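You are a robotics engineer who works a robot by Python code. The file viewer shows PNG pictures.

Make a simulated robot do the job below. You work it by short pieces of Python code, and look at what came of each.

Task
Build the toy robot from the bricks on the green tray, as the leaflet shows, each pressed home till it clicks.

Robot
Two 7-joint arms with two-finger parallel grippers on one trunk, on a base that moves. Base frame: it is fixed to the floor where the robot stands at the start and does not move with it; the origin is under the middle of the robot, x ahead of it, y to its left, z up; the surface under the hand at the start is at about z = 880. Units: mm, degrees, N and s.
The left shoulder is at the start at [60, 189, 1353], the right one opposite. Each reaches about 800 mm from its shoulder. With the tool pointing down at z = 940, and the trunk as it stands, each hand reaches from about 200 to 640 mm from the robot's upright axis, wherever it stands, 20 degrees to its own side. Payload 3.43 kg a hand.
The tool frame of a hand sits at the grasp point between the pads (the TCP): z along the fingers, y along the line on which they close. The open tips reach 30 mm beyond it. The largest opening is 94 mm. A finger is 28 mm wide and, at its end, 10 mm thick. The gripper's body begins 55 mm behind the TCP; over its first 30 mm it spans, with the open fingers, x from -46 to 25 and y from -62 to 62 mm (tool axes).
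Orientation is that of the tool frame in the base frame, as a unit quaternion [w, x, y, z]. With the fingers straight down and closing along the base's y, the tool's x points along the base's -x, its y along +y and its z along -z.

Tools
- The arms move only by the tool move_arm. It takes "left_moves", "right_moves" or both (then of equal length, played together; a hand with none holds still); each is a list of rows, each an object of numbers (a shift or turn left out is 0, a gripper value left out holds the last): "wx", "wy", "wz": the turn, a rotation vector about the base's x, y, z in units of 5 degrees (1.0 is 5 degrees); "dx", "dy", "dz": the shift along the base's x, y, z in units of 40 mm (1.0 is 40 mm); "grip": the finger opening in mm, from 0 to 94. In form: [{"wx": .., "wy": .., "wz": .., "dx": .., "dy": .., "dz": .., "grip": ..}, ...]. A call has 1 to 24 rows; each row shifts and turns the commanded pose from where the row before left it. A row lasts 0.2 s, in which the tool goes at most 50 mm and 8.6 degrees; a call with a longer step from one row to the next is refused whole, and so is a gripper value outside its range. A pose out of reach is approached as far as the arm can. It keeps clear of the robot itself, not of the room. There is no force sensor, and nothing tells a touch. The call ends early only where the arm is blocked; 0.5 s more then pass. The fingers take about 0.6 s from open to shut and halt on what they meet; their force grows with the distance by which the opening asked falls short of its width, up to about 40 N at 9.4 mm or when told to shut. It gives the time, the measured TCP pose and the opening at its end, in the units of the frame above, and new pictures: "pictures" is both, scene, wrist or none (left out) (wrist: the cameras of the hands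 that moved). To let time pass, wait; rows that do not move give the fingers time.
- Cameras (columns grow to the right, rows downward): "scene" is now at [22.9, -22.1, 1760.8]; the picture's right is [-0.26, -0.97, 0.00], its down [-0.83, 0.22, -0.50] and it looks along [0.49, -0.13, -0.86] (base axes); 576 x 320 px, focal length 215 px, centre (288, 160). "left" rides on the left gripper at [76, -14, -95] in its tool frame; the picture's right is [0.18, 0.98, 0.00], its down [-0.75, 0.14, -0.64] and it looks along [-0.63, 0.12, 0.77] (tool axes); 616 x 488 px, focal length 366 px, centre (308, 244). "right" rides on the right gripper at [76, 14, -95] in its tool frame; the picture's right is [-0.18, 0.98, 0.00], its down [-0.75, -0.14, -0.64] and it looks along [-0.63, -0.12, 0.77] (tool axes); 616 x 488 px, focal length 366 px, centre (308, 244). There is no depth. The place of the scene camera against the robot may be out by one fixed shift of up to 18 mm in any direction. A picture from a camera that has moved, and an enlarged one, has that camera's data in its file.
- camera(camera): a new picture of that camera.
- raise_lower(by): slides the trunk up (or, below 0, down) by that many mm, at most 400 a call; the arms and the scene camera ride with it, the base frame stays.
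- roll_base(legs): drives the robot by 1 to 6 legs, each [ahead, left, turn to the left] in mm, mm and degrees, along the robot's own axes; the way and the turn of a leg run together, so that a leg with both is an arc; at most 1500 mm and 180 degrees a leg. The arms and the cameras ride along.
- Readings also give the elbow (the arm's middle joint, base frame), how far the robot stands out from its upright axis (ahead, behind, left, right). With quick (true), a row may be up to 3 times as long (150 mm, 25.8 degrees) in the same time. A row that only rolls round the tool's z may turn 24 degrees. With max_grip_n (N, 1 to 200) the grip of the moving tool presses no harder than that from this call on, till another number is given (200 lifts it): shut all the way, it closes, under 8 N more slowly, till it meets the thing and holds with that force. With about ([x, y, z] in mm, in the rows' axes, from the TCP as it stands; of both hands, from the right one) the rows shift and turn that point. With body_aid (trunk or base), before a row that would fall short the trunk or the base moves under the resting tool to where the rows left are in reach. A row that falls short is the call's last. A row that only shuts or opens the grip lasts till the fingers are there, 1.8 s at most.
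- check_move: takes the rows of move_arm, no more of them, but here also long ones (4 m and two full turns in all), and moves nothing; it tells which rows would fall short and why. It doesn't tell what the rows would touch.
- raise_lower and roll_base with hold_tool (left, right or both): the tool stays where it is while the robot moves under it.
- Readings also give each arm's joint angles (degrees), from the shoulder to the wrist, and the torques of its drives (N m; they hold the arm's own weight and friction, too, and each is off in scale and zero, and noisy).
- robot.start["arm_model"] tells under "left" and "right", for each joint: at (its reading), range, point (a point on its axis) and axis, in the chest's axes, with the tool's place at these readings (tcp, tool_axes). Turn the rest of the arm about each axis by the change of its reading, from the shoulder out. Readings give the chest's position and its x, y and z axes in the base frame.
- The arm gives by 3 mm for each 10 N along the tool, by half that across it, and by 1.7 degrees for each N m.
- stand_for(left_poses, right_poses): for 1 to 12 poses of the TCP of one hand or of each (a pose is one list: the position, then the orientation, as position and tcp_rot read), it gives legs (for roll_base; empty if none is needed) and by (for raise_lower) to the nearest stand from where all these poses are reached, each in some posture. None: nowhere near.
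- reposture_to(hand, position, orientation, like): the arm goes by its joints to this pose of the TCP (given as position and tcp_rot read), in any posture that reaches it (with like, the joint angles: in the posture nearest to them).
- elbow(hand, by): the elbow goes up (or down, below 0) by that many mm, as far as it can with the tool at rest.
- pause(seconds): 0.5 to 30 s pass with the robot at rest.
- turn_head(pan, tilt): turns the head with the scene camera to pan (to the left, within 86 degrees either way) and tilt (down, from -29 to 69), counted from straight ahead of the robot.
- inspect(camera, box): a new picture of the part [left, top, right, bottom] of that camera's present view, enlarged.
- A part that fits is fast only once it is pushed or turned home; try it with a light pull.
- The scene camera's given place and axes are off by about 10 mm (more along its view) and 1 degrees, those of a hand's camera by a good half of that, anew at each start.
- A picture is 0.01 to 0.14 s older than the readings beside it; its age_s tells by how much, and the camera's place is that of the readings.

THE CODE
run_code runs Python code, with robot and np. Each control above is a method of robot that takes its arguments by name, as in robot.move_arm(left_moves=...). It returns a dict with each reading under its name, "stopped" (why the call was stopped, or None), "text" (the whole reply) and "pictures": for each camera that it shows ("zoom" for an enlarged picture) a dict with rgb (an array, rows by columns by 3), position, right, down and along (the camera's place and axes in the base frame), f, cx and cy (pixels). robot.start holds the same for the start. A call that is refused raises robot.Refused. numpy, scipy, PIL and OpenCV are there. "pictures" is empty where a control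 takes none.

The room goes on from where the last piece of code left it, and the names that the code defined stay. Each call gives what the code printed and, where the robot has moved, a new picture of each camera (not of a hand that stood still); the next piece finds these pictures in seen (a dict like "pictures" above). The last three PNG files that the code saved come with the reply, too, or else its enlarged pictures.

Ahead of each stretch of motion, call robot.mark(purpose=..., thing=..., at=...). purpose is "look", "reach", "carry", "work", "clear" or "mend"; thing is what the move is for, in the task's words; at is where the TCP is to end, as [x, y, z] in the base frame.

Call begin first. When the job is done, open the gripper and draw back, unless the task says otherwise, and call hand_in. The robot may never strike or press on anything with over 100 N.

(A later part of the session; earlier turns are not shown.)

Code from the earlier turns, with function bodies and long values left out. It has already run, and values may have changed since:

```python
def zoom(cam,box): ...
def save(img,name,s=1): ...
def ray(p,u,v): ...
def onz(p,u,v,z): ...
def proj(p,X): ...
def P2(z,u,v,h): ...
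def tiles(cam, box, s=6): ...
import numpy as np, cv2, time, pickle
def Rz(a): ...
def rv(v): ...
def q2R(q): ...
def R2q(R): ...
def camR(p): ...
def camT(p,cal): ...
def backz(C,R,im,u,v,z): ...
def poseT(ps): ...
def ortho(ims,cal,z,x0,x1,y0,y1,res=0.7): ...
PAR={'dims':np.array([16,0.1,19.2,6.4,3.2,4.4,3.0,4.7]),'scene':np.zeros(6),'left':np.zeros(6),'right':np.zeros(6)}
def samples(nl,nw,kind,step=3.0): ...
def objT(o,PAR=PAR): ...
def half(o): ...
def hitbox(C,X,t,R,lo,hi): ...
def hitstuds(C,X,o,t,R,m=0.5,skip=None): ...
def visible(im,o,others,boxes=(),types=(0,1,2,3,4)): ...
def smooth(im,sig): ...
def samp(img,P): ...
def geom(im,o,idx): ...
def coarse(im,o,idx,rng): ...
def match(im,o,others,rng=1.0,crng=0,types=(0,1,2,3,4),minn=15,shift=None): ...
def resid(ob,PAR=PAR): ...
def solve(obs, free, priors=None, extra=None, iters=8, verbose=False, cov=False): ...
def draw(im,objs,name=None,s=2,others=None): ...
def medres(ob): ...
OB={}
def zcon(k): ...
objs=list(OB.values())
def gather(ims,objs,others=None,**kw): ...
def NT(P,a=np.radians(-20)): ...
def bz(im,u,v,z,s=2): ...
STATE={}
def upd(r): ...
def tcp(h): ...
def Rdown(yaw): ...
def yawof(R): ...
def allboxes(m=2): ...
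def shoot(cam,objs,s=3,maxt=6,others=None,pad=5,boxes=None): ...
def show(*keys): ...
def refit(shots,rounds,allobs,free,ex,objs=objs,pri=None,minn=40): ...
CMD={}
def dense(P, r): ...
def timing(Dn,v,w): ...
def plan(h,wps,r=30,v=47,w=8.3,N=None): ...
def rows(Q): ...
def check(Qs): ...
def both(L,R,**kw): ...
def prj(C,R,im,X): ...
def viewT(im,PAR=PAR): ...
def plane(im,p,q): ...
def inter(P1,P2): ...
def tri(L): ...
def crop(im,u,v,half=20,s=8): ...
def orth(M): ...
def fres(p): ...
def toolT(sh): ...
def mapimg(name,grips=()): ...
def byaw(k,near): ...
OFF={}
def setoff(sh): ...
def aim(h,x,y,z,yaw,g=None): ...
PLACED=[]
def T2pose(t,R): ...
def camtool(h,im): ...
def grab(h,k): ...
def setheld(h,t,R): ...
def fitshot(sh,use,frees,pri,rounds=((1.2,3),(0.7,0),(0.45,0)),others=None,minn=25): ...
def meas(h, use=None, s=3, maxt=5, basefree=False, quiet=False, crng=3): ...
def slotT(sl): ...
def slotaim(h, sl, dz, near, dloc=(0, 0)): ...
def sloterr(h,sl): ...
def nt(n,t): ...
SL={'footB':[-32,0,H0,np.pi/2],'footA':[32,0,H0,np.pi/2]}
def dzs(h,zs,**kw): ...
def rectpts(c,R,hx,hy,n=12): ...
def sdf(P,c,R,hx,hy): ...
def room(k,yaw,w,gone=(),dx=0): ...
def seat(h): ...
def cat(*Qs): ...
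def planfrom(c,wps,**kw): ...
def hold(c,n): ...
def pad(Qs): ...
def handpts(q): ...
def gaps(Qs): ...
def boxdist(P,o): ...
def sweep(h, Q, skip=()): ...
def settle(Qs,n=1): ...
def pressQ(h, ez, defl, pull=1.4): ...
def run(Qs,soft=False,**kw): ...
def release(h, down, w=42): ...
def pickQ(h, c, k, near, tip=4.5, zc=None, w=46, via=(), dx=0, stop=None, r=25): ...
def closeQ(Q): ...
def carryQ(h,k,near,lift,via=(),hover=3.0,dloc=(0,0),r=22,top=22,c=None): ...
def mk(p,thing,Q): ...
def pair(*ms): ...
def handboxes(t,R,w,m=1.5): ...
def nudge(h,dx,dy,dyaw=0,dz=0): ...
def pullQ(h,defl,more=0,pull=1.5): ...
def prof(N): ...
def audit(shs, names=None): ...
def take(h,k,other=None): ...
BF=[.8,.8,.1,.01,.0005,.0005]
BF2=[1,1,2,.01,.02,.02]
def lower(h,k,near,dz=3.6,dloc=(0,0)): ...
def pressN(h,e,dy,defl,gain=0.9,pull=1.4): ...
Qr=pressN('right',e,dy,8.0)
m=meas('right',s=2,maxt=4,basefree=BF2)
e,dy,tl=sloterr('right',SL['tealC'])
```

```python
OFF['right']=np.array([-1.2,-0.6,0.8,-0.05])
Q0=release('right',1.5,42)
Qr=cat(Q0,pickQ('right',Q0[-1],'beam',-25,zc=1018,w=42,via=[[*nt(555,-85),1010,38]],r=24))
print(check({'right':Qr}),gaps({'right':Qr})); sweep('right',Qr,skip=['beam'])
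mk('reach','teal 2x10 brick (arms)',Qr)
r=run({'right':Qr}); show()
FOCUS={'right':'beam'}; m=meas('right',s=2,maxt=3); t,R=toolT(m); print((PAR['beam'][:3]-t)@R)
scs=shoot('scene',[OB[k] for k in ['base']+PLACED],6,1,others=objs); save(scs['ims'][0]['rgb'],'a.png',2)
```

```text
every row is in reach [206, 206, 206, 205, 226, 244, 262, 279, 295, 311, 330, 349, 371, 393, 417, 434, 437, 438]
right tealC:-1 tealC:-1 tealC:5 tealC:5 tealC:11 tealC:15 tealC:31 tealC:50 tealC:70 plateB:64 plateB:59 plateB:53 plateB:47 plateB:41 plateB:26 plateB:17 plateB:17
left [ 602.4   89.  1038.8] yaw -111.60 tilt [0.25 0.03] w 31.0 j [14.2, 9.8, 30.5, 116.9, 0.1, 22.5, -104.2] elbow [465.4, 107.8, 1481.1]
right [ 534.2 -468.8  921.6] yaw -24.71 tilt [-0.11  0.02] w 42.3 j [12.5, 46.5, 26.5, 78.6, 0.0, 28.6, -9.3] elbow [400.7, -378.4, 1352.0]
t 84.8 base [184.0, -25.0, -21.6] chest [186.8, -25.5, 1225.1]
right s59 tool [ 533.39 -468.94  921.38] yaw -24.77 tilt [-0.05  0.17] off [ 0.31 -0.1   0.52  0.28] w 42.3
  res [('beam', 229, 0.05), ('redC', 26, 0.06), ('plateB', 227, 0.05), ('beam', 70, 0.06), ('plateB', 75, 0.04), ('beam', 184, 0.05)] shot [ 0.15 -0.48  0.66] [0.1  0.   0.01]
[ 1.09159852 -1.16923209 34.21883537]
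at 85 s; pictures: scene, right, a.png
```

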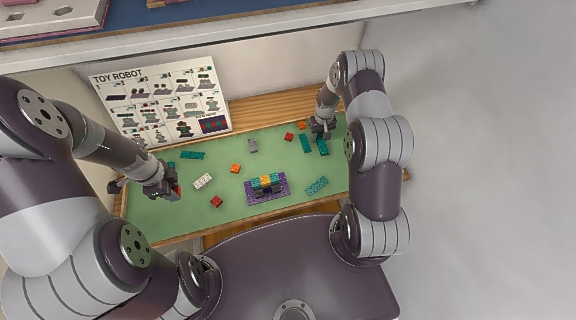

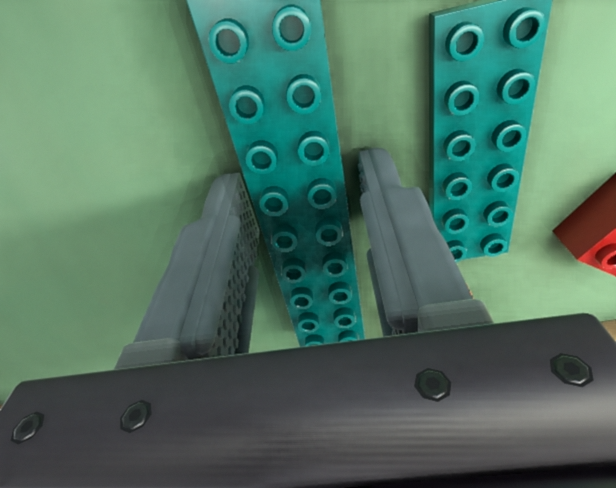

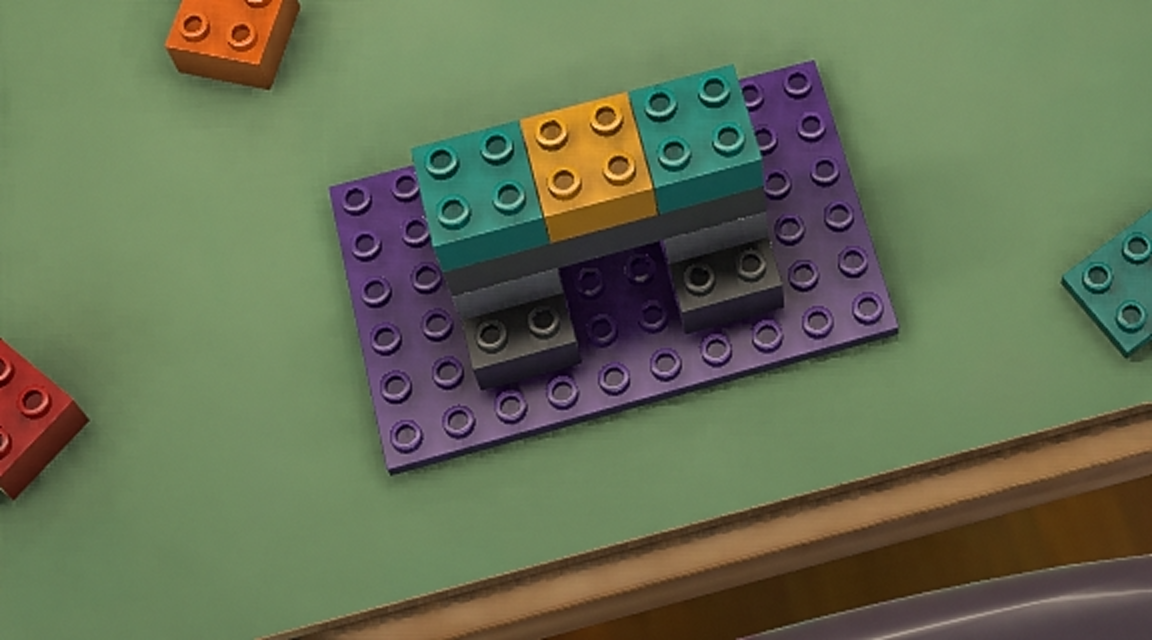

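```python
m=take('right','beam')
OFF['right']=np.array([-1.4,-0.7,0.6,-0.05])
Qr=carryQ('right','beam',68.2,968,via=[[*nt(560,-100),1035,42]],top=20,r=24)
print(check({'right':Qr}),gaps({'right':Qr})); sweep('right',Qr)
mk('carry','teal 2x10 brick (arms)',Qr)
r=run({'right':Qr})
m=meas('right',s=2,maxt=5,basefree=BF); sloterr('right',SL['beam'])
draw(m['full'],objs,'a.png',2)
```

```text
right s61 tool [ 533.41 -468.48  921.36] yaw -24.83 tilt [-0.16  0.16] off [0.34 0.36 0.5  0.22] w 30.7
  res [('beam', 195, 0.04), ('redC', 31, 0.04), ('plateB', 260, 0.06), ('beam', 63, 0.03)] shot [ 0.09 -0.16  0.65] [ 0.03  0.   -0.05]
  in hand [ 1.02 -0.39 34.02] tilt in hand [0.25 0.03] world [ 532.23 -468.31  887.34] tilt [-0.05 -0.03] sd [0.14 0.12 0.19]
every row is in reach [438, 435, 417, 396, 377, 359, 342, 327, 313, 300, 281, 246, 209, 178, 170, 170]
right orangeB:22 orangeB:18 orangeB:33 orangeB:44 redC:51 redC:57 redC:66 redC:82 tealC:69 tealC:44 tealC:26 tealC:25 tealC:23 tealC:9 tealC:3
right s62 tool [ 488.89 -165.46 1011.17] yaw 68.52 tilt [-0.14 -0.03] off [-0.3  -1.25 -0.01  0.1 ] w 30.7
  res [('orangeA', 30, 0.05), ('beam', 200, 0.04), ('base', 136, 0.04), ('neck', 102, 0.05), ('beam', 109, 0.07), ('base', 30, 0.02), ('beam', 171, 0.03), ('footB', 44, 0.09), ('beam', 175, 0.05), ('base', 168, 0.05)] shot [ 0.92 -0.47 -0.9 ] [ 0.06 -0.01 -0.02]
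  in hand [ 1.04 -0.4  34.05] tilt in hand [0.25 0.01] world [ 488.79 -166.59  977.12] tilt [ 0.04 -0.2 ] sd [0.16 0.17 0.13]
  base [ 487.7  -166.26  887.19] [68.42 -0.02 -0.  ]
  slot error (model axes) [ 0.07 -1.15  6.73] yaw 0.06 tilt [-0.19 -0.12]
at 89 s; pictures: scene, right, a.png
```

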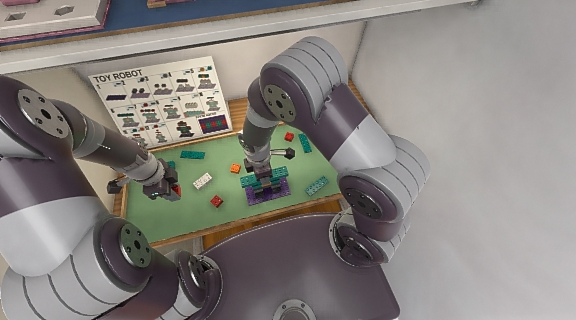

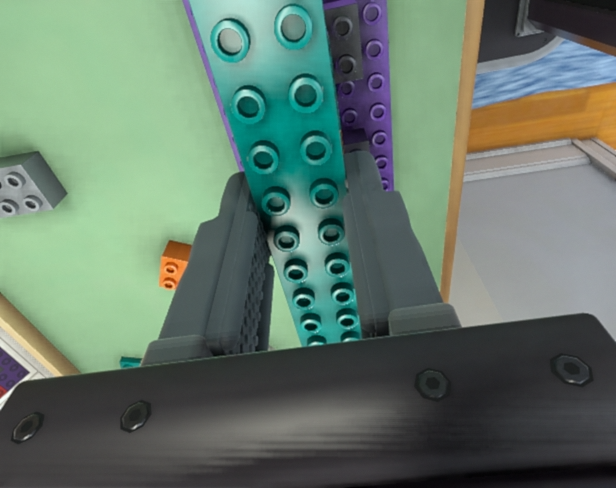

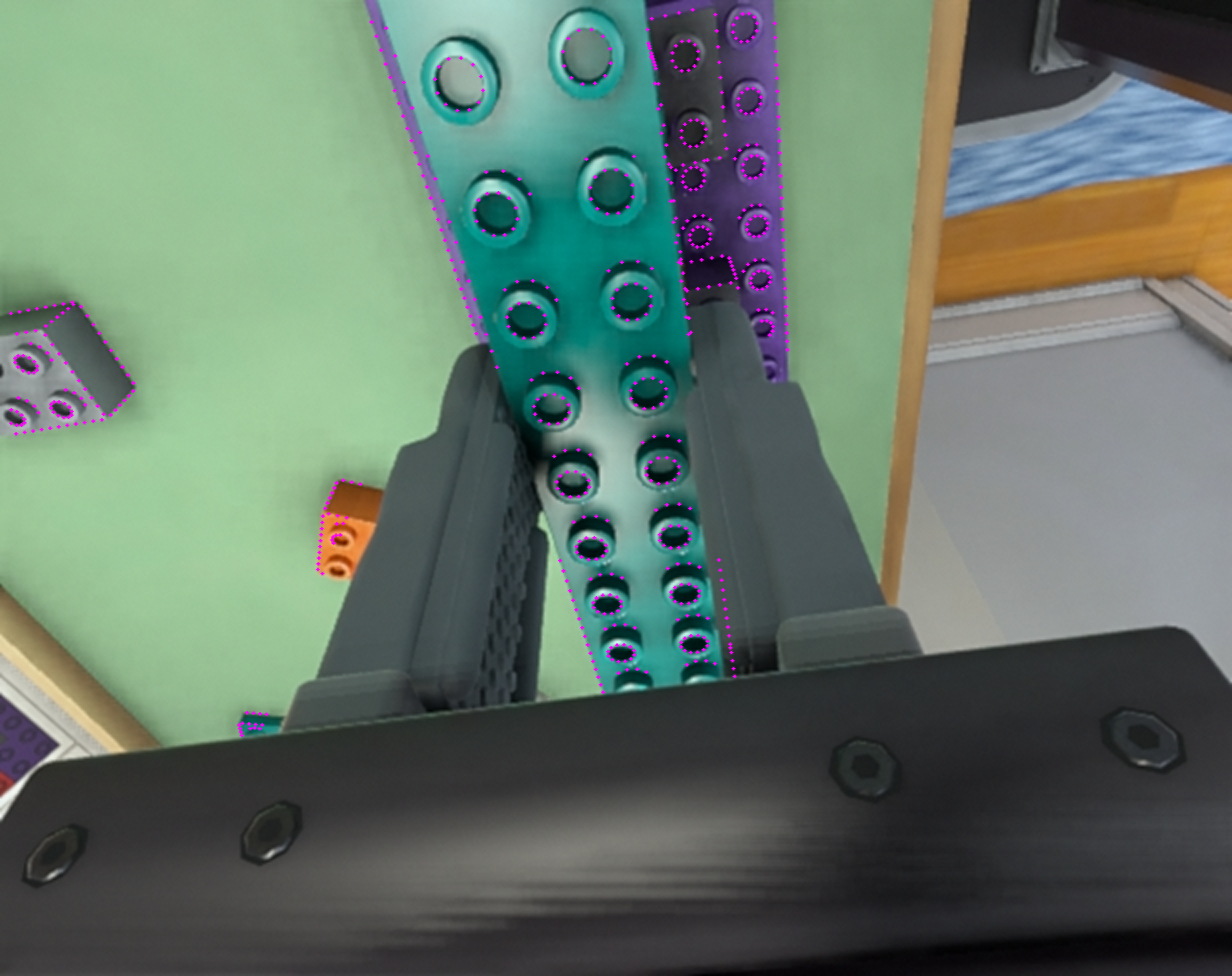

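```python
Qr=lower('right','beam',68.2)
mk('work','teal 2x10 brick (arms)',Qr)
r=run({'right':Qr})
m=meas('right',s=2,maxt=5,basefree=BF); e,dy,tl=sloterr('right',SL['beam'])
def sview(name='a.png',s=6,extra=()):
    t=poseT(PAR['base'])[0]+[0,0,max([SL[k][2] for k in PLACED])/2+15]
    f=robot.camera(camera='scene')['pictures']['scene']; f['cam']='scene'; uv=prj(*camT(f,PAR['scene']),f,t)
    w,h=576/s,320/s; z=zoom('scene',[float(uv[0]-w/2),float(uv[1]-h/2),float(uv[0]+w/2),float(uv[1]+h/2)]); save(z['rgb'],name,2); return z
sview()
```

```text
right s63 tool [ 487.86 -164.75 1008.07] yaw 68.39 tilt [-0.15 -0.08] off [-0.15 -0.89  0.02  0.03] w 30.7
  res [('orangeA', 32, 0.06), ('beam', 199, 0.04), ('base', 144, 0.05), ('neck', 95, 0.05), ('beam', 108, 0.06), ('base', 52, 0.03), ('beam', 172, 0.04), ('footB', 46, 0.1), ('beam', 177, 0.05), ('base', 177, 0.06)] shot [ 1.26 -0.17 -0.82] [ 0.06 -0.12  0.04]
  in hand [ 1.07 -0.39 34.02] tilt in hand [0.23 0.01] world [ 487.74 -165.93  974.05] tilt [ 0.05 -0.13] sd [0.15 0.17 0.13]
  base [ 487.75 -166.08  887.23] [68.38 -0.02  0.  ]
  slot error (model axes) [0.1  0.05 3.62] yaw -0.04 tilt [-0.12 -0.1 ]
at 90 s; pictures: scene, right, a.png
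```

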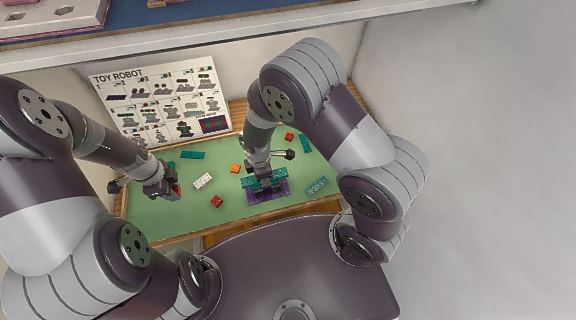

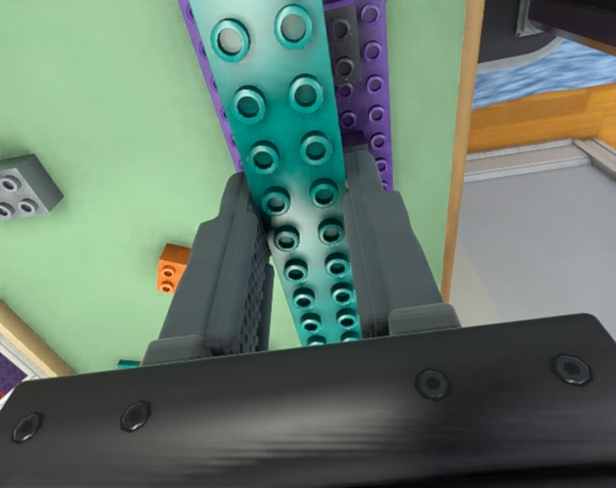

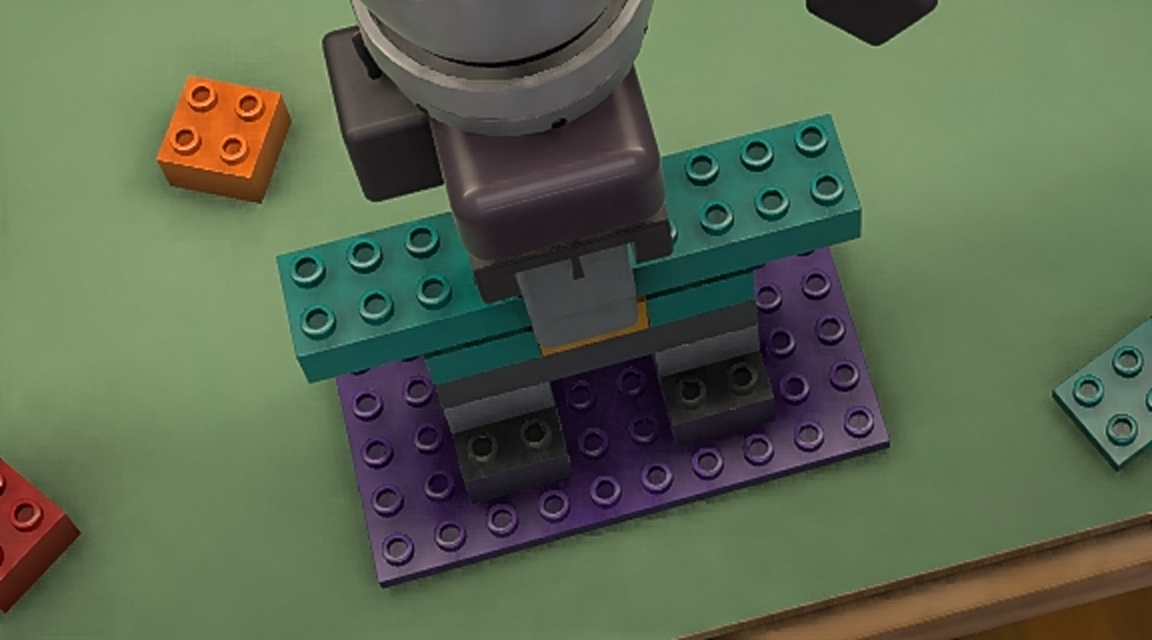

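```python
mk('work','teal 2x10 brick (arms)',np.array([CMD['right']-[0,0,3.6,0,0]]))
r=dzs('right',[-4,-8,-11.5,-14.4],soft=True); print(STATE['right_joint torques'])
m=meas('right',s=2,maxt=5,basefree=BF); e,dy,tl=sloterr('right',SL['beam']); z=sview()
```

```text
[0.22, 0.12, 0.71, 0.46, 0.01, -0.76, -0.13]
right s64 tool [ 487.63 -164.7  1006.83] yaw 68.36 tilt [ 0.27 -0.31] off [-0.38 -0.84 13.18  0.  ] w 30.7
  res [('orangeA', 34, 0.04), ('beam', 199, 0.04), ('base', 152, 0.05), ('neck', 98, 0.05), ('beam', 109, 0.07), ('base', 53, 0.03), ('beam', 183, 0.04), ('footB', 46, 0.1), ('beam', 175, 0.05), ('base', 184, 0.06)] shot [ 0.2  -1.32 -0.8 ] [ 0.06  0.02 -0.04]
  in hand [ 1.05 -0.36 34.04] tilt in hand [ 0.24 -0.06] world [ 487.74 -166.    972.8 ] tilt [-0.31  0.07] sd [0.15 0.17 0.13]
  base [ 487.74 -166.16  887.19] [68.4  -0.02 -0.  ]
  slot error (model axes) [0.12 0.04 2.41] yaw -0.09 tilt [-0.07  0.3 ]
at 91 s; pictures: scene, a.png
```

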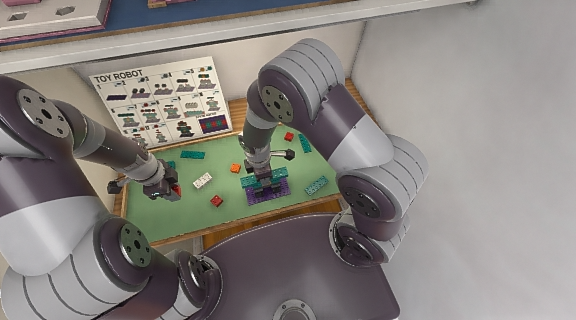

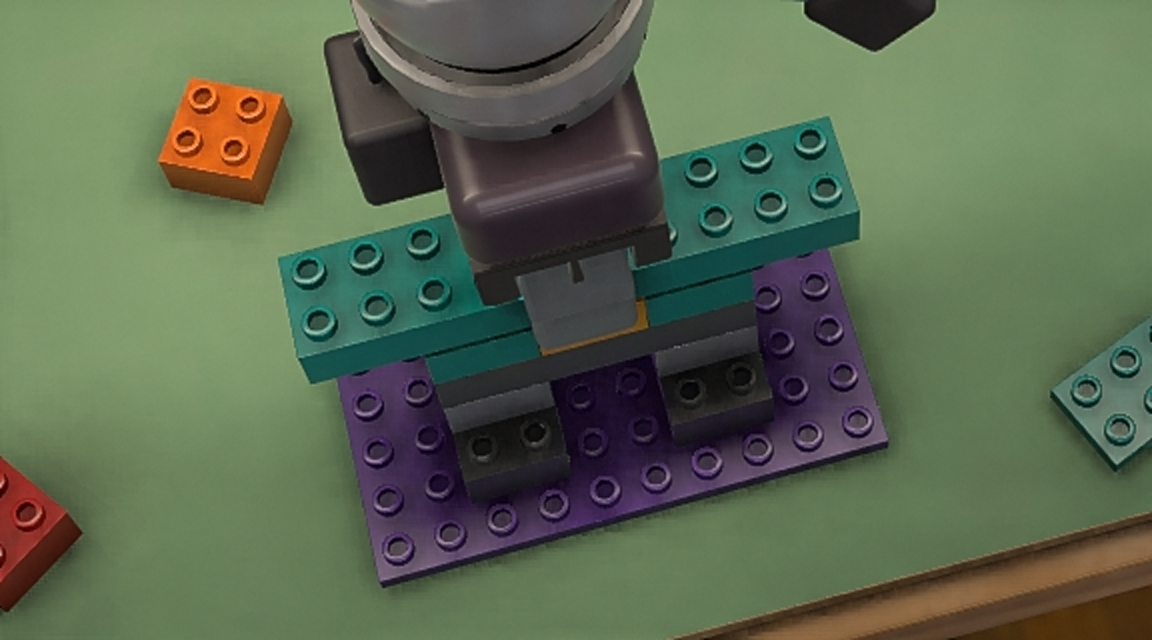

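```python
r=dzs('right',[-2,-4],soft=True); print(STATE['right_joint torques'])
m=meas('right',s=2,maxt=5,basefree=BF); e,dy,tl=sloterr('right',SL['beam']); z=sview()
```

```text
[-0.36, 1.1, 1.31, 0.8, 0.19, -0.83, -0.13]
right s65 tool [ 487.77 -165.1  1004.19] yaw 68.47 tilt [ 0.15 -0.22] off [-0.23 -1.24 14.54  0.11] w 30.7
  res [('orangeA', 27, 0.04), ('beam', 201, 0.04), ('base', 158, 0.05), ('neck', 87, 0.04), ('beam', 109, 0.06), ('base', 57, 0.03), ('beam', 181, 0.04), ('footB', 47, 0.07), ('beam', 175, 0.04), ('base', 189, 0.06)] shot [-0.23 -0.86 -0.97] [ 0.04  0.01 -0.03]
  in hand [ 1.08 -0.38 33.99] tilt in hand [ 0.12 -0.04] world [ 487.82 -166.37  970.21] tilt [-0.15  0.09] sd [0.15 0.17 0.13]
  base [ 487.77 -166.4   887.2 ] [68.51 -0.02 -0.  ]
  slot error (model axes) [ 0.03 -0.05 -0.2 ] yaw -0.09 tilt [0.02 0.17]
at 92 s; pictures: scene, a.png
```

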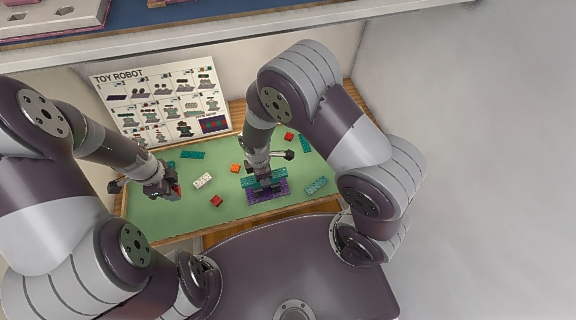

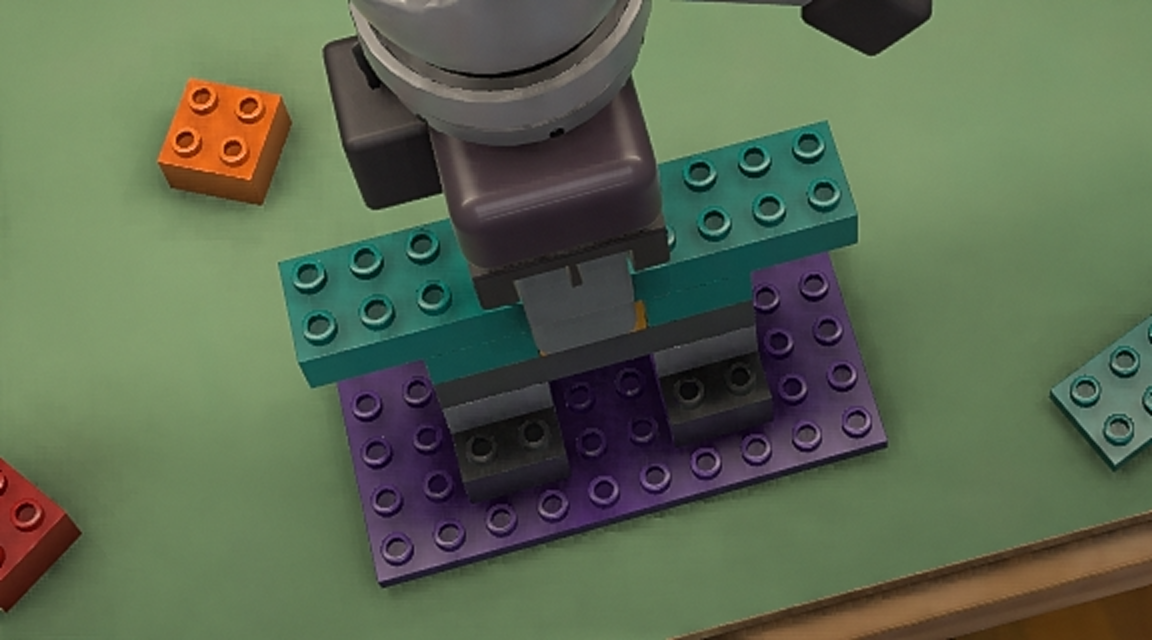

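```python
c=CMD['right'].copy(); Qr=np.array([c]+[c+[0,0,z,0,0] for z in (6,12,15,16.0)])
mk('work','teal 2x10 brick (arms)',Qr)
r=run({'right':Qr},soft=True)
m=meas('right',s=2,maxt=5,basefree=BF2); e,dy,tl=sloterr('right',SL['beam']); z=sview()
```

```text
right s66 tool [ 487.76 -164.92 1006.23] yaw 68.52 tilt [-0.23 -0.07] off [-0.25 -1.06  0.58  0.16] w 30.7
  res [('orangeA', 30, 0.05), ('beam', 200, 0.04), ('base', 155, 0.04), ('neck', 86, 0.05), ('beam', 109, 0.05), ('base', 56, 0.04), ('beam', 173, 0.04), ('footB', 47, 0.04), ('beam', 175, 0.04), ('base', 186, 0.06)] shot [ 0.54 -0.26 -0.32] [ 0.02  0.   -0.04]
  in hand [ 1.08 -0.38 33.98] tilt in hand [ 0.12 -0.03] world [ 487.58 -166.11  972.25] tilt [ 0.22 -0.04] sd [0.16 0.19 0.22]
  base [ 487.02 -165.95  889.19] [68.55 -0.01  0.35]
  slot error (model axes) [-0.14 -0.11 -0.14] yaw -0.09 tilt [-0.1  0.1]
at 93 s; pictures: scene, a.png
```

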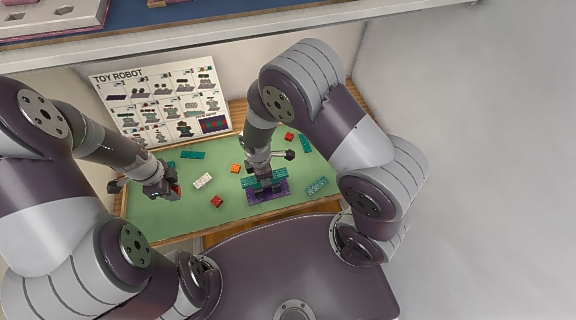

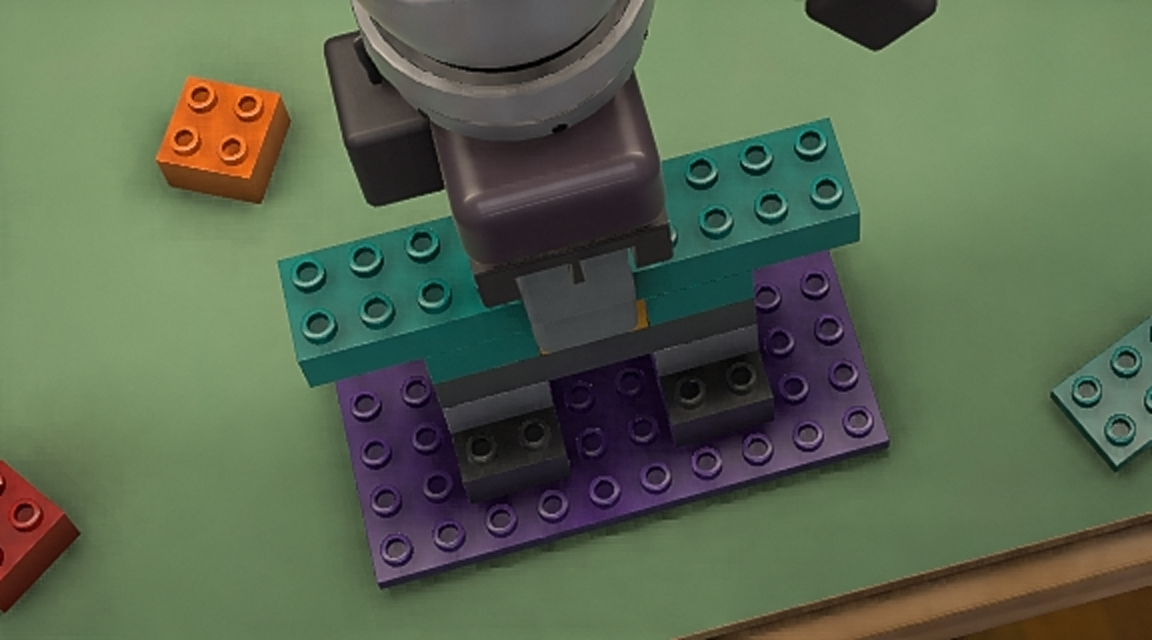

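```python
OFF['right']=np.array([-0.6,-0.5,0.6,0.05]); OFF['left']=np.array([0.4,-1.7,-0.9,0.1])
Q0=release('right',2.0,42); PAR['base'][:2]=[487.75,-166.2]
Qr=cat(Q0,pickQ('right',Q0[-1],'redC',30,zc=1042,w=42,via=[[*nt(590,-50),1030,52]],r=24))
Ql=cat(hold(CMD['left'],5),carryQ('left','redA',-111.5,None,via=[[*nt(520,180),1052]],top=20,r=40))
Q=settle({'left':Ql,'right':Qr},0)
print(check(Q),gaps(Q)); sweep('left',Q['left']); sweep('right',Q['right'],skip=['redC'])
mk('carry','red 2x2 brick (left hand of the toy)',Ql)
r=run(Q); show()
FOCUS={'right':'redC'}; m2=meas('right',s=2,maxt=3,use=[k for k in OB if k not in PLACED+['base']]); t,R=toolT(m2); print((PAR['redC'][:3]-t)@R)
m=meas('left',s=2,maxt=4,basefree=BF); sloterr('left',SL['redA'])
save(np.hstack([draw(m['full'],objs,s=1),m2['full']['rgb']]),'a.png')
```

```text
every row is in reach [171, 171, 171, 170, 194, 225, 229, 209, 195, 189, 177, 161, 152, 150]
left white:102 white:102 white:102 white:102 white:102 white:102 redB:100 beam:89 beam:53 beam:25 beam:23 beam:9 beam:3
right beam:-1 beam:-1 beam:4 beam:5 beam:11 beam:13 beam:42 beam:72 plateB:50 plateB:25 plateB:16 plateB:16 plateB:16
left [ 512.2 -106.2 1030.8] yaw -111.60 tilt [0.25 0.03] w 31.0 j [-27.9, 12.8, 30.7, 113.6, -0.4, 22.6, -61.7] elbow [422.3, 1.2, 1472.7]
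right [ 619.2 -374.5  922.4] yaw 30.13 tilt [-0.47 -0.01] w 41.7 j [-3.1, 52.6, 22.6, 69.6, -0.2, 35.5, -48.5] elbow [445.7, -314.2, 1326.9]
t 96.8 base [184.0, -25.0, -21.6] chest [187.4, -26.9, 1225.3]
right s67 tool [ 618.15 -375.24  921.83] yaw 30.14 tilt [-0.53  0.14] off [-0.47 -1.75  0.77  0.14] w 41.7
  res [('redC', 122, 0.04), ('plateB', 72, 0.06), ('redC', 50, 0.03), ('orangeB', 122, 0.03), ('plateB', 106, 0.06)] shot [-0.34 -1.21 -0.18] [-0.01  0.05 -0.02]
[-0.74817784  0.91653291 34.66955662]
left s68 tool [ 512.24 -107.34 1030.01] yaw -111.68 tilt [0.09 0.  ] off [ 1.5  -2.26 -1.65 -0.3 ] w 31.0
  res [('footA', 33, 0.06), ('redA', 96, 0.07), ('beam', 46, 0.07), ('base', 341, 0.05), ('redA', 74, 0.06), ('orangeA', 99, 0.04), ('neck', 209, 0.05), ('beam', 64, 0.05), ('base', 178, 0.06), ('redA', 58, 0.06), ('beam', 98, 0.04)] shot [ 0.24 -1.44 -0.87] [ 0.06 -0.02 -0.03]
  in hand [ 0.36 -0.12 33.5 ] tilt in hand [-0.04  0.41] world [ 512.31 -106.96  996.5 ] tilt [ 0.28 -0.19] sd [0.12 0.14 0.16]
  base [ 487.19 -165.77  887.18] [68.5  -0.02  0.  ]
  slot error (model axes) [-0.1  -1.82  6.94] yaw -0.24 tilt [-0.09 -0.33]
at 97 s; pictures: scene, right, left, a.png
```

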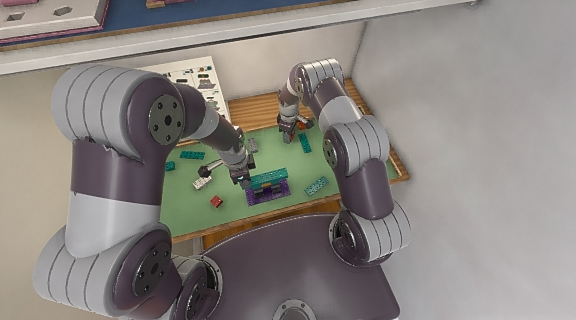

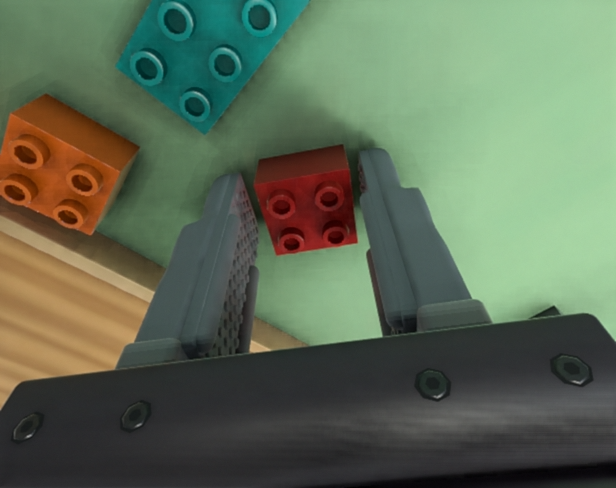

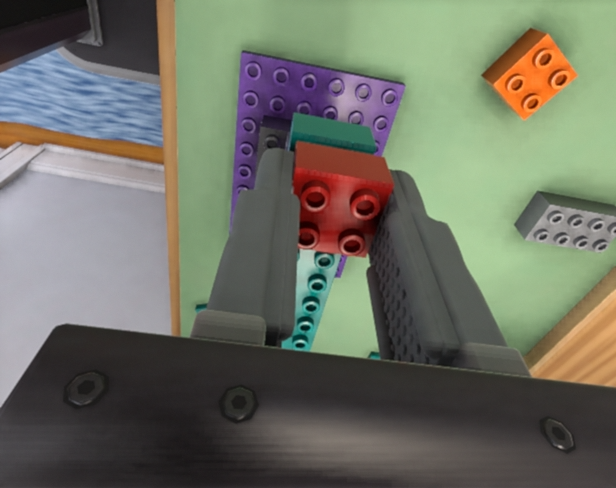

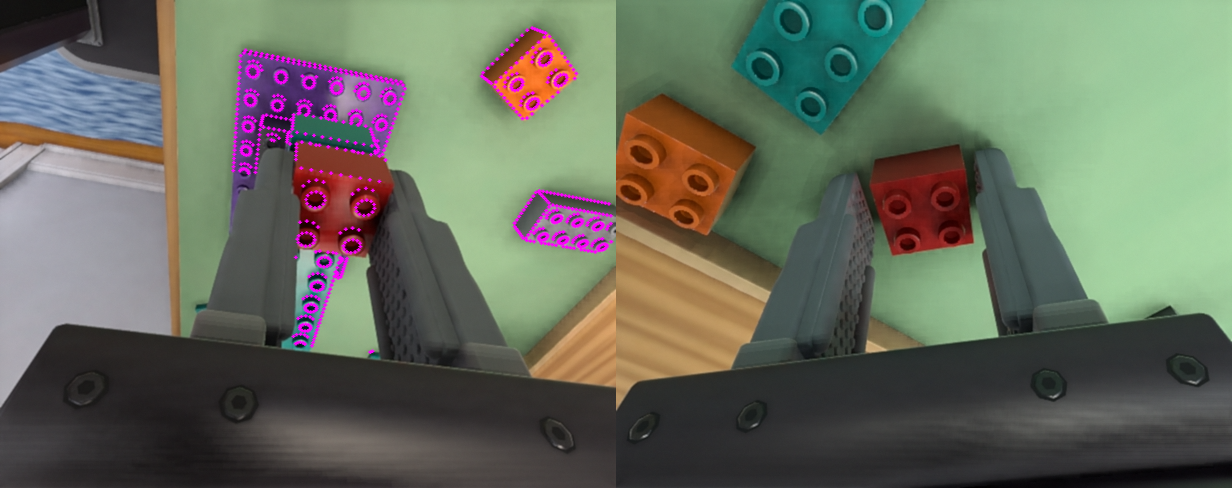

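```python
Ql=lower('left','redA',-111.5); c=CMD['right']; Qr=np.array([c,[*c[:4],0]])
mk('work','red 2x2 brick (left hand of the toy)',Ql)
r=run({'left':Ql,'right':Qr}); grab('right','redC'); FOCUS={}
m2=meas('right',s=2,maxt=2)
m=meas('left',s=2,maxt=4,basefree=BF); e,dy,tl=sloterr('left',SL['redA'])
draw(m['ims'][0],objs,'a.png',1)
```

```text
right s69 tool [ 617.91 -375.    921.62] yaw 30.11 tilt [-0.34 -0.04] off [-0.71 -1.51  0.56  0.1 ] w 30.7
  res [('redC', 92, 0.03), ('plateB', 74, 0.05), ('redC', 34, 0.02), ('orangeB', 122, 0.03), ('plateB', 108, 0.05)] shot [ 1.   -0.23 -0.74] [-0.01 -0.01 -0.04]
  in hand [-0.73 -0.3  33.58] tilt in hand [ 0.5  -0.11] world [ 618.5  -374.92  888.03] tilt [-0.04 -0.31] sd [0.14 0.14 0.21]
left s70 tool [ 509.98 -105.81 1027.2 ] yaw -111.17 tilt [0.11 0.08] off [ 0.85 -1.49 -1.12 -0.02] w 31.0
  res [('footA', 25, 0.08), ('redA', 98, 0.05), ('beam', 40, 0.07), ('base', 337, 0.04), ('redA', 75, 0.07), ('orangeA', 106, 0.04), ('neck', 207, 0.06), ('beam', 62, 0.06), ('base', 181, 0.05), ('redA', 64, 0.06), ('beam', 102, 0.04)] shot [ 0.77 -0.72 -0.18] [ 0.06 -0.02  0.05]
  in hand [ 0.29 -0.06 33.57] tilt in hand [0.07 0.29] world [ 510.1  -105.48  993.63] tilt [ 0.19 -0.12] sd [0.11 0.13 0.16]
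  base [ 487.15 -165.73  887.21] [68.49 -0.03 -0.01]
  slot error (model axes) [0.43 0.7  4.04] yaw 0.32 tilt [-0.06 -0.24]
at 98 s; pictures: scene, right, a.png
```

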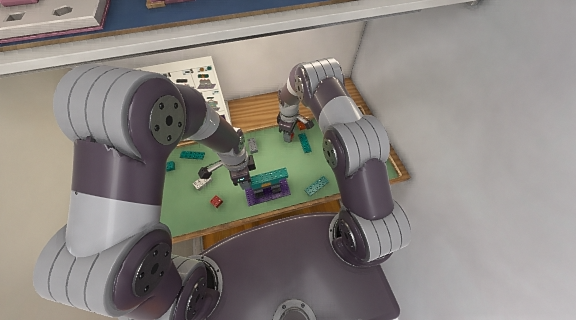

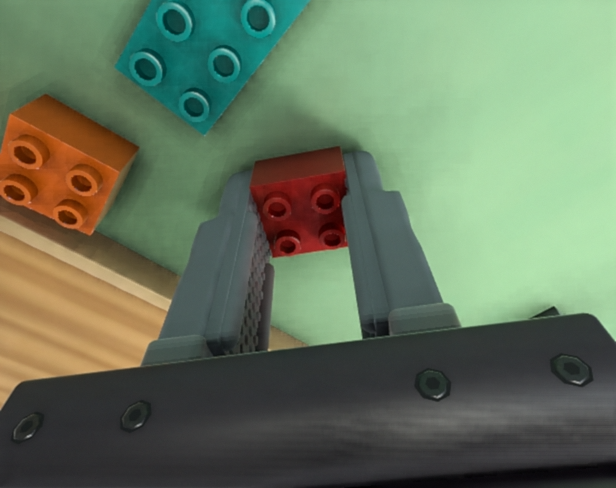

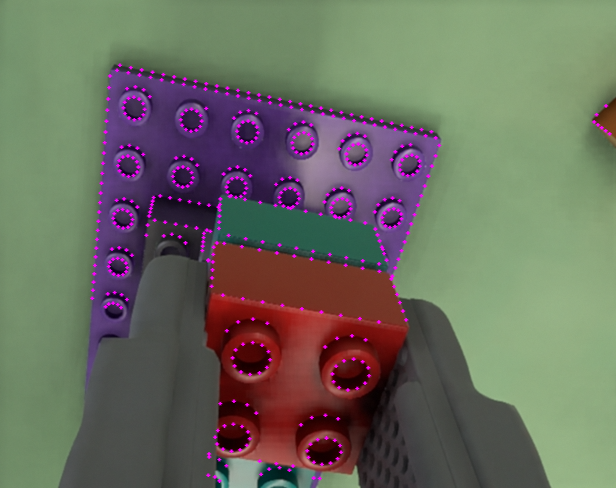

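```python
Ql=pressN('left',e,dy,6.8,pull=1.2)
c=CMD['right']; Qr=plan('right',[[c[0],c[1],962],[*nt(585,-190),1035,68.5]],r=22,v=43)
print(check({'right':Qr}),gaps({'left':Ql,'right':Qr})); sweep('right',Qr)
mk('work','red 2x2 brick (left hand of the toy)',Ql)
r=run({'left':Ql,'right':Qr},soft=True); show()
m=meas('left',s=2,maxt=4,basefree=BF2); e,dy,tl=sloterr('left',SL['redA']); draw(m['ims'][0],objs,'b.png',1); z=sview()
```

```text
every row is in reach [151, 144, 137, 137, 145, 156, 169, 177, 180, 180]
right plateB:16 plateB:25 plateB:45 plateB:59 plateB:73 plateB:87 plateB:98 plateB:105
left [ 511.5 -105.8 1024. ] yaw -111.76 tilt [0.09 0.06] w 31.0 j [-27.9, 13.7, 31.3, 113.4, -0.4, 21.6, -61.7] elbow [423.6, -5.7, 1465.5]
right [ 471.9 -395.5 1034.9] yaw 68.24 tilt [-0.06  0.09] w 30.7 j [8.1, 16.1, 30.8, 104.2, 0.0, 28.8, -98.2] elbow [328.3, -315.7, 1460.1]
t 99.9 base [184.0, -25.0, -21.6] chest [186.6, -26.4, 1224.8]
left s71 tool [ 510.65 -106.57 1023.24] yaw -111.71 tilt [0.07 0.15] off [ 1.07 -1.65 -2.24 -0.24] w 31.0
  res [('redA', 99, 0.06), ('beam', 41, 0.09), ('base', 343, 0.05), ('redA', 76, 0.06), ('orangeA', 112, 0.04), ('neck', 196, 0.05), ('beam', 49, 0.05), ('base', 181, 0.06), ('redA', 64, 0.07), ('beam', 105, 0.04)] shot [ 1.51 -0.63 -1.35] [0.05 0.02 0.07]
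  in hand [ 0.26 -0.03 33.61] tilt in hand [0.1  0.21] world [ 510.75 -106.22  989.62] tilt [ 0.16 -0.13] sd [0.15 0.14 0.28]
  base [ 487.15 -165.51  887.29] [68.31  0.08 -0.02]
  slot error (model axes) [-0.03  0.01 -0.16] yaw -0.01 tilt [ 0.02 -0.18]
at 100 s; pictures: scene, right, left, b.png, a.png
```

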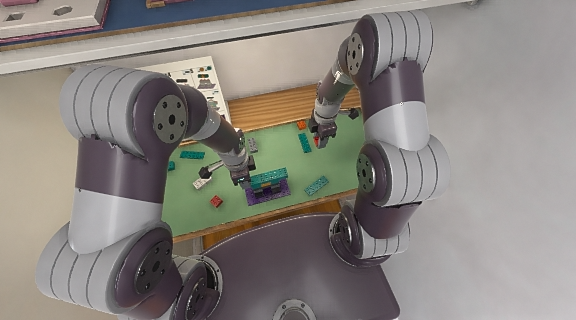

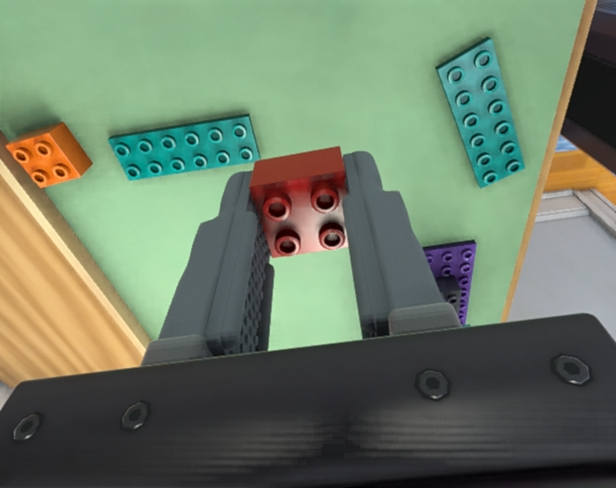

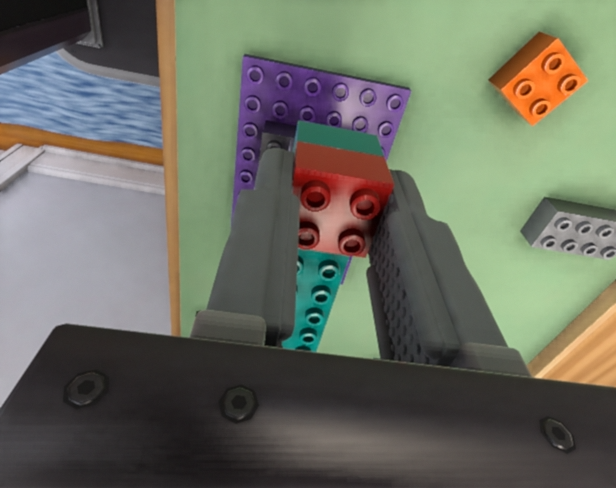

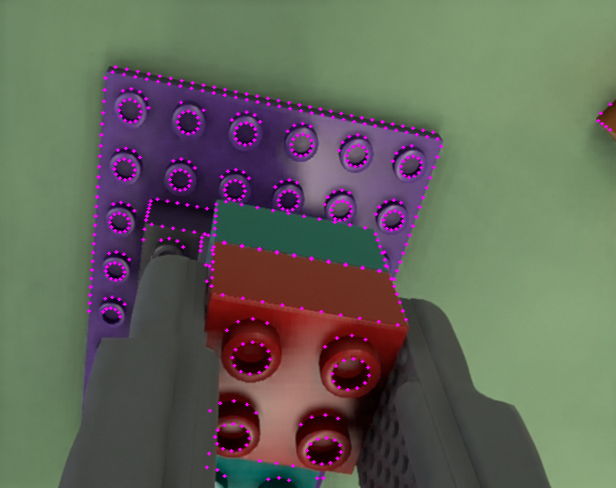

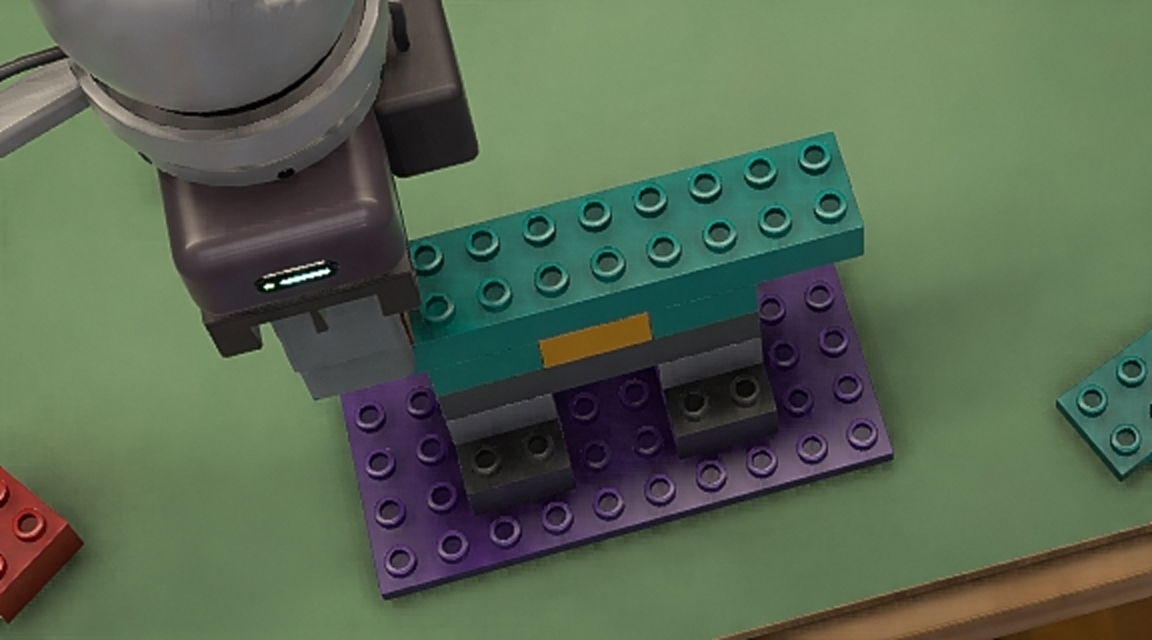

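```python
OFF['left']=np.array([0.7,-1.7,-1.1,0.0])
Q0=release('left',1.0,42)
Ql=cat(Q0,pickQ('left',Q0[-1],'neck',-22,zc=1060,w=42,via=[[*nt(610,85),1045,-72]],r=24))
print(check({'left':Ql}),gaps({'left':Ql})); sweep('left',Ql,skip=['neck'])
mk('reach','grey 2x4 brick (chest)',Ql)
r=run({'left':Ql}); show()
FOCUS={'left':'neck'}; m=meas('left',s=2,maxt=3); t,R=toolT(m); print((PAR['neck'][:3]-t)@R); z=sview()
```

```text
every row is in reach [180, 180, 180, 180, 177, 169, 162, 157, 152, 142, 134, 128, 124, 124, 128, 135, 141, 142]
left redA:-1 redA:-1 redA:4 redA:4 redA:10 redA:9 redA:14 redA:32 redA:51 redA:69 orangeA:74 orangeA:70 orangeA:69 orangeA:71 orangeA:74 orangeA:74 orangeA:73
left [ 675.8 -227.8  923.3] yaw -22.37 tilt [0.18 0.32] w 42.0 j [-22.8, 61.1, 15.6, 61.1, -0.5, 42.3, 22.4] elbow [525.7, -84.2, 1306.6]
right [ 471.9 -395.9 1034.9] yaw 68.24 tilt [-0.06  0.09] w 30.7 j [8.2, 16.0, 30.9, 104.4, -0.1, 28.7, -98.2] elbow [332.2, -312.0, 1464.1]
t 103.8 base [184.0, -25.0, -21.6] chest [187.3, -26.6, 1225.4]
left s72 tool [ 675.79 -229.38  921.65] yaw -22.46 tilt [0.08 0.33] off [-0.16 -2.56 -1.11 -0.31] w 42.0
  res [('neck', 205, 0.05)] shot [ 0.09 -0.04  0.14] [-0.   -0.01  0.03]
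[-0.50057657  0.91797619 34.49250329]
at 104 s; pictures: scene, left, a.png
```

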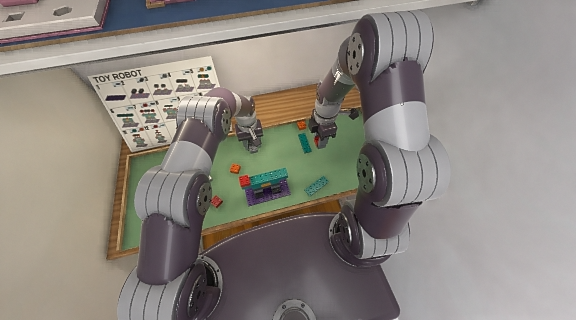

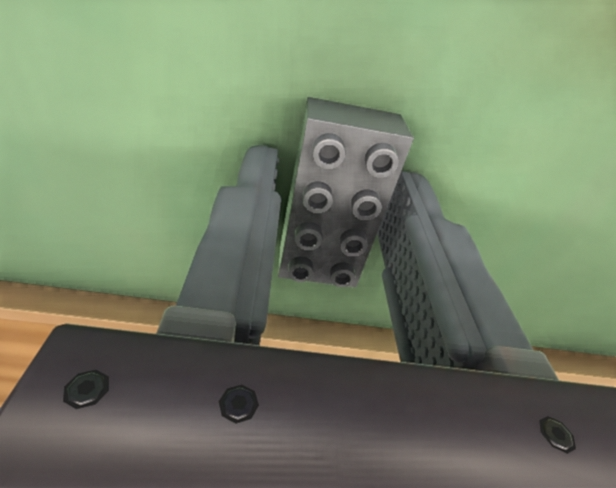

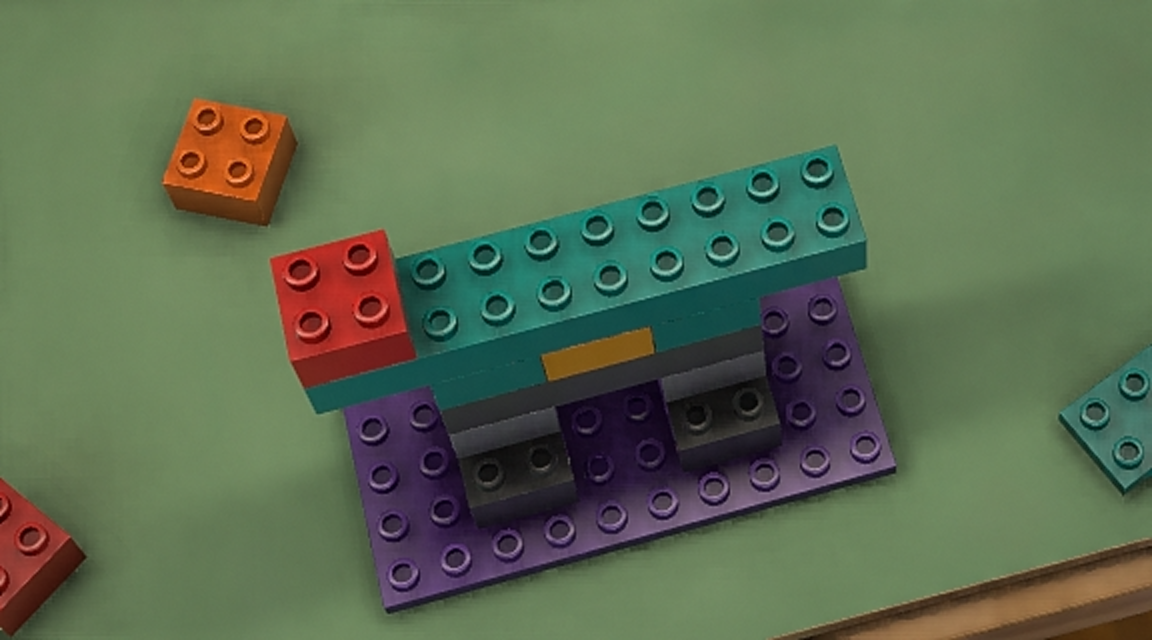

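```python
m=take('left','neck')
OFF['left']=np.array([0.7,-1.9,-1.1,-0.1])
Ql=carryQ('left','neck',-111.6,962,via=[[*nt(585,35),1052,-88]],top=20,r=24)
print(check({'left':Ql}),gaps({'left':Ql})); sweep('left',Ql)
mk('carry','grey 2x4 brick (chest)',Ql)
r=run({'left':Ql})
m=meas('left',s=2,maxt=5,basefree=BF); sloterr('left',SL['neck'])
draw(m['full'],objs,'a.png',1)
```

```text
left s73 tool [ 675.85 -230.53  921.4 ] yaw -22.16 tilt [0.1  0.36] off [-0.1  -3.71 -1.36 -0.  ] w 30.4
  res [('neck', 163, 0.04)] shot [ 0.03  0.05 -0.03] [0. 0. 0.]
  in hand [-0.42  0.05 34.15] tilt in hand [ 0.1 -0. ] world [ 676.32 -230.43  887.25] tilt [-0.19 -0.32] sd [0.71 0.71 0.7 ]
every row is in reach [142, 136, 121, 111, 104, 101, 101, 103, 107, 107, 111, 117, 120, 117, 117]
left orangeA:71 orangeA:66 orangeA:63 orangeA:63 orangeA:66 beam:73 beam:59 beam:47 beam:36 redA:24 redA:17 redA:16 beam:9 beam:3
left s74 tool [ 486.67 -164.92 1031.4 ] yaw -111.72 tilt [ 0.05 -0.11] off [ 0.11 -1.72 -0.81 -0.2 ] w 30.4
  res [('neck', 172, 0.05), ('footB', 36, 0.09), ('beam', 55, 0.06), ('base', 148, 0.05), ('footA', 40, 0.13), ('redA', 46, 0.13), ('neck', 125, 0.05), ('footB', 36, 0.12), ('beam', 48, 0.07), ('base', 177, 0.06)] shot [0.59 0.15 0.07] [0.03 0.03 0.01]
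  in hand [-0.46  0.11 34.26] tilt in hand [ 0.09 -0.04] world [ 486.64 -165.45  997.14] tilt [-0.05  0.2 ] sd [0.53 0.53 0.16]
  base [ 486.34 -165.72  887.16] [68.33 -0.   -0.01]
  slot error (model axes) [ 0.36 -0.19  7.58] yaw -0.08 tilt [0.17 0.11]
at 108 s; pictures: scene, left, a.png
```

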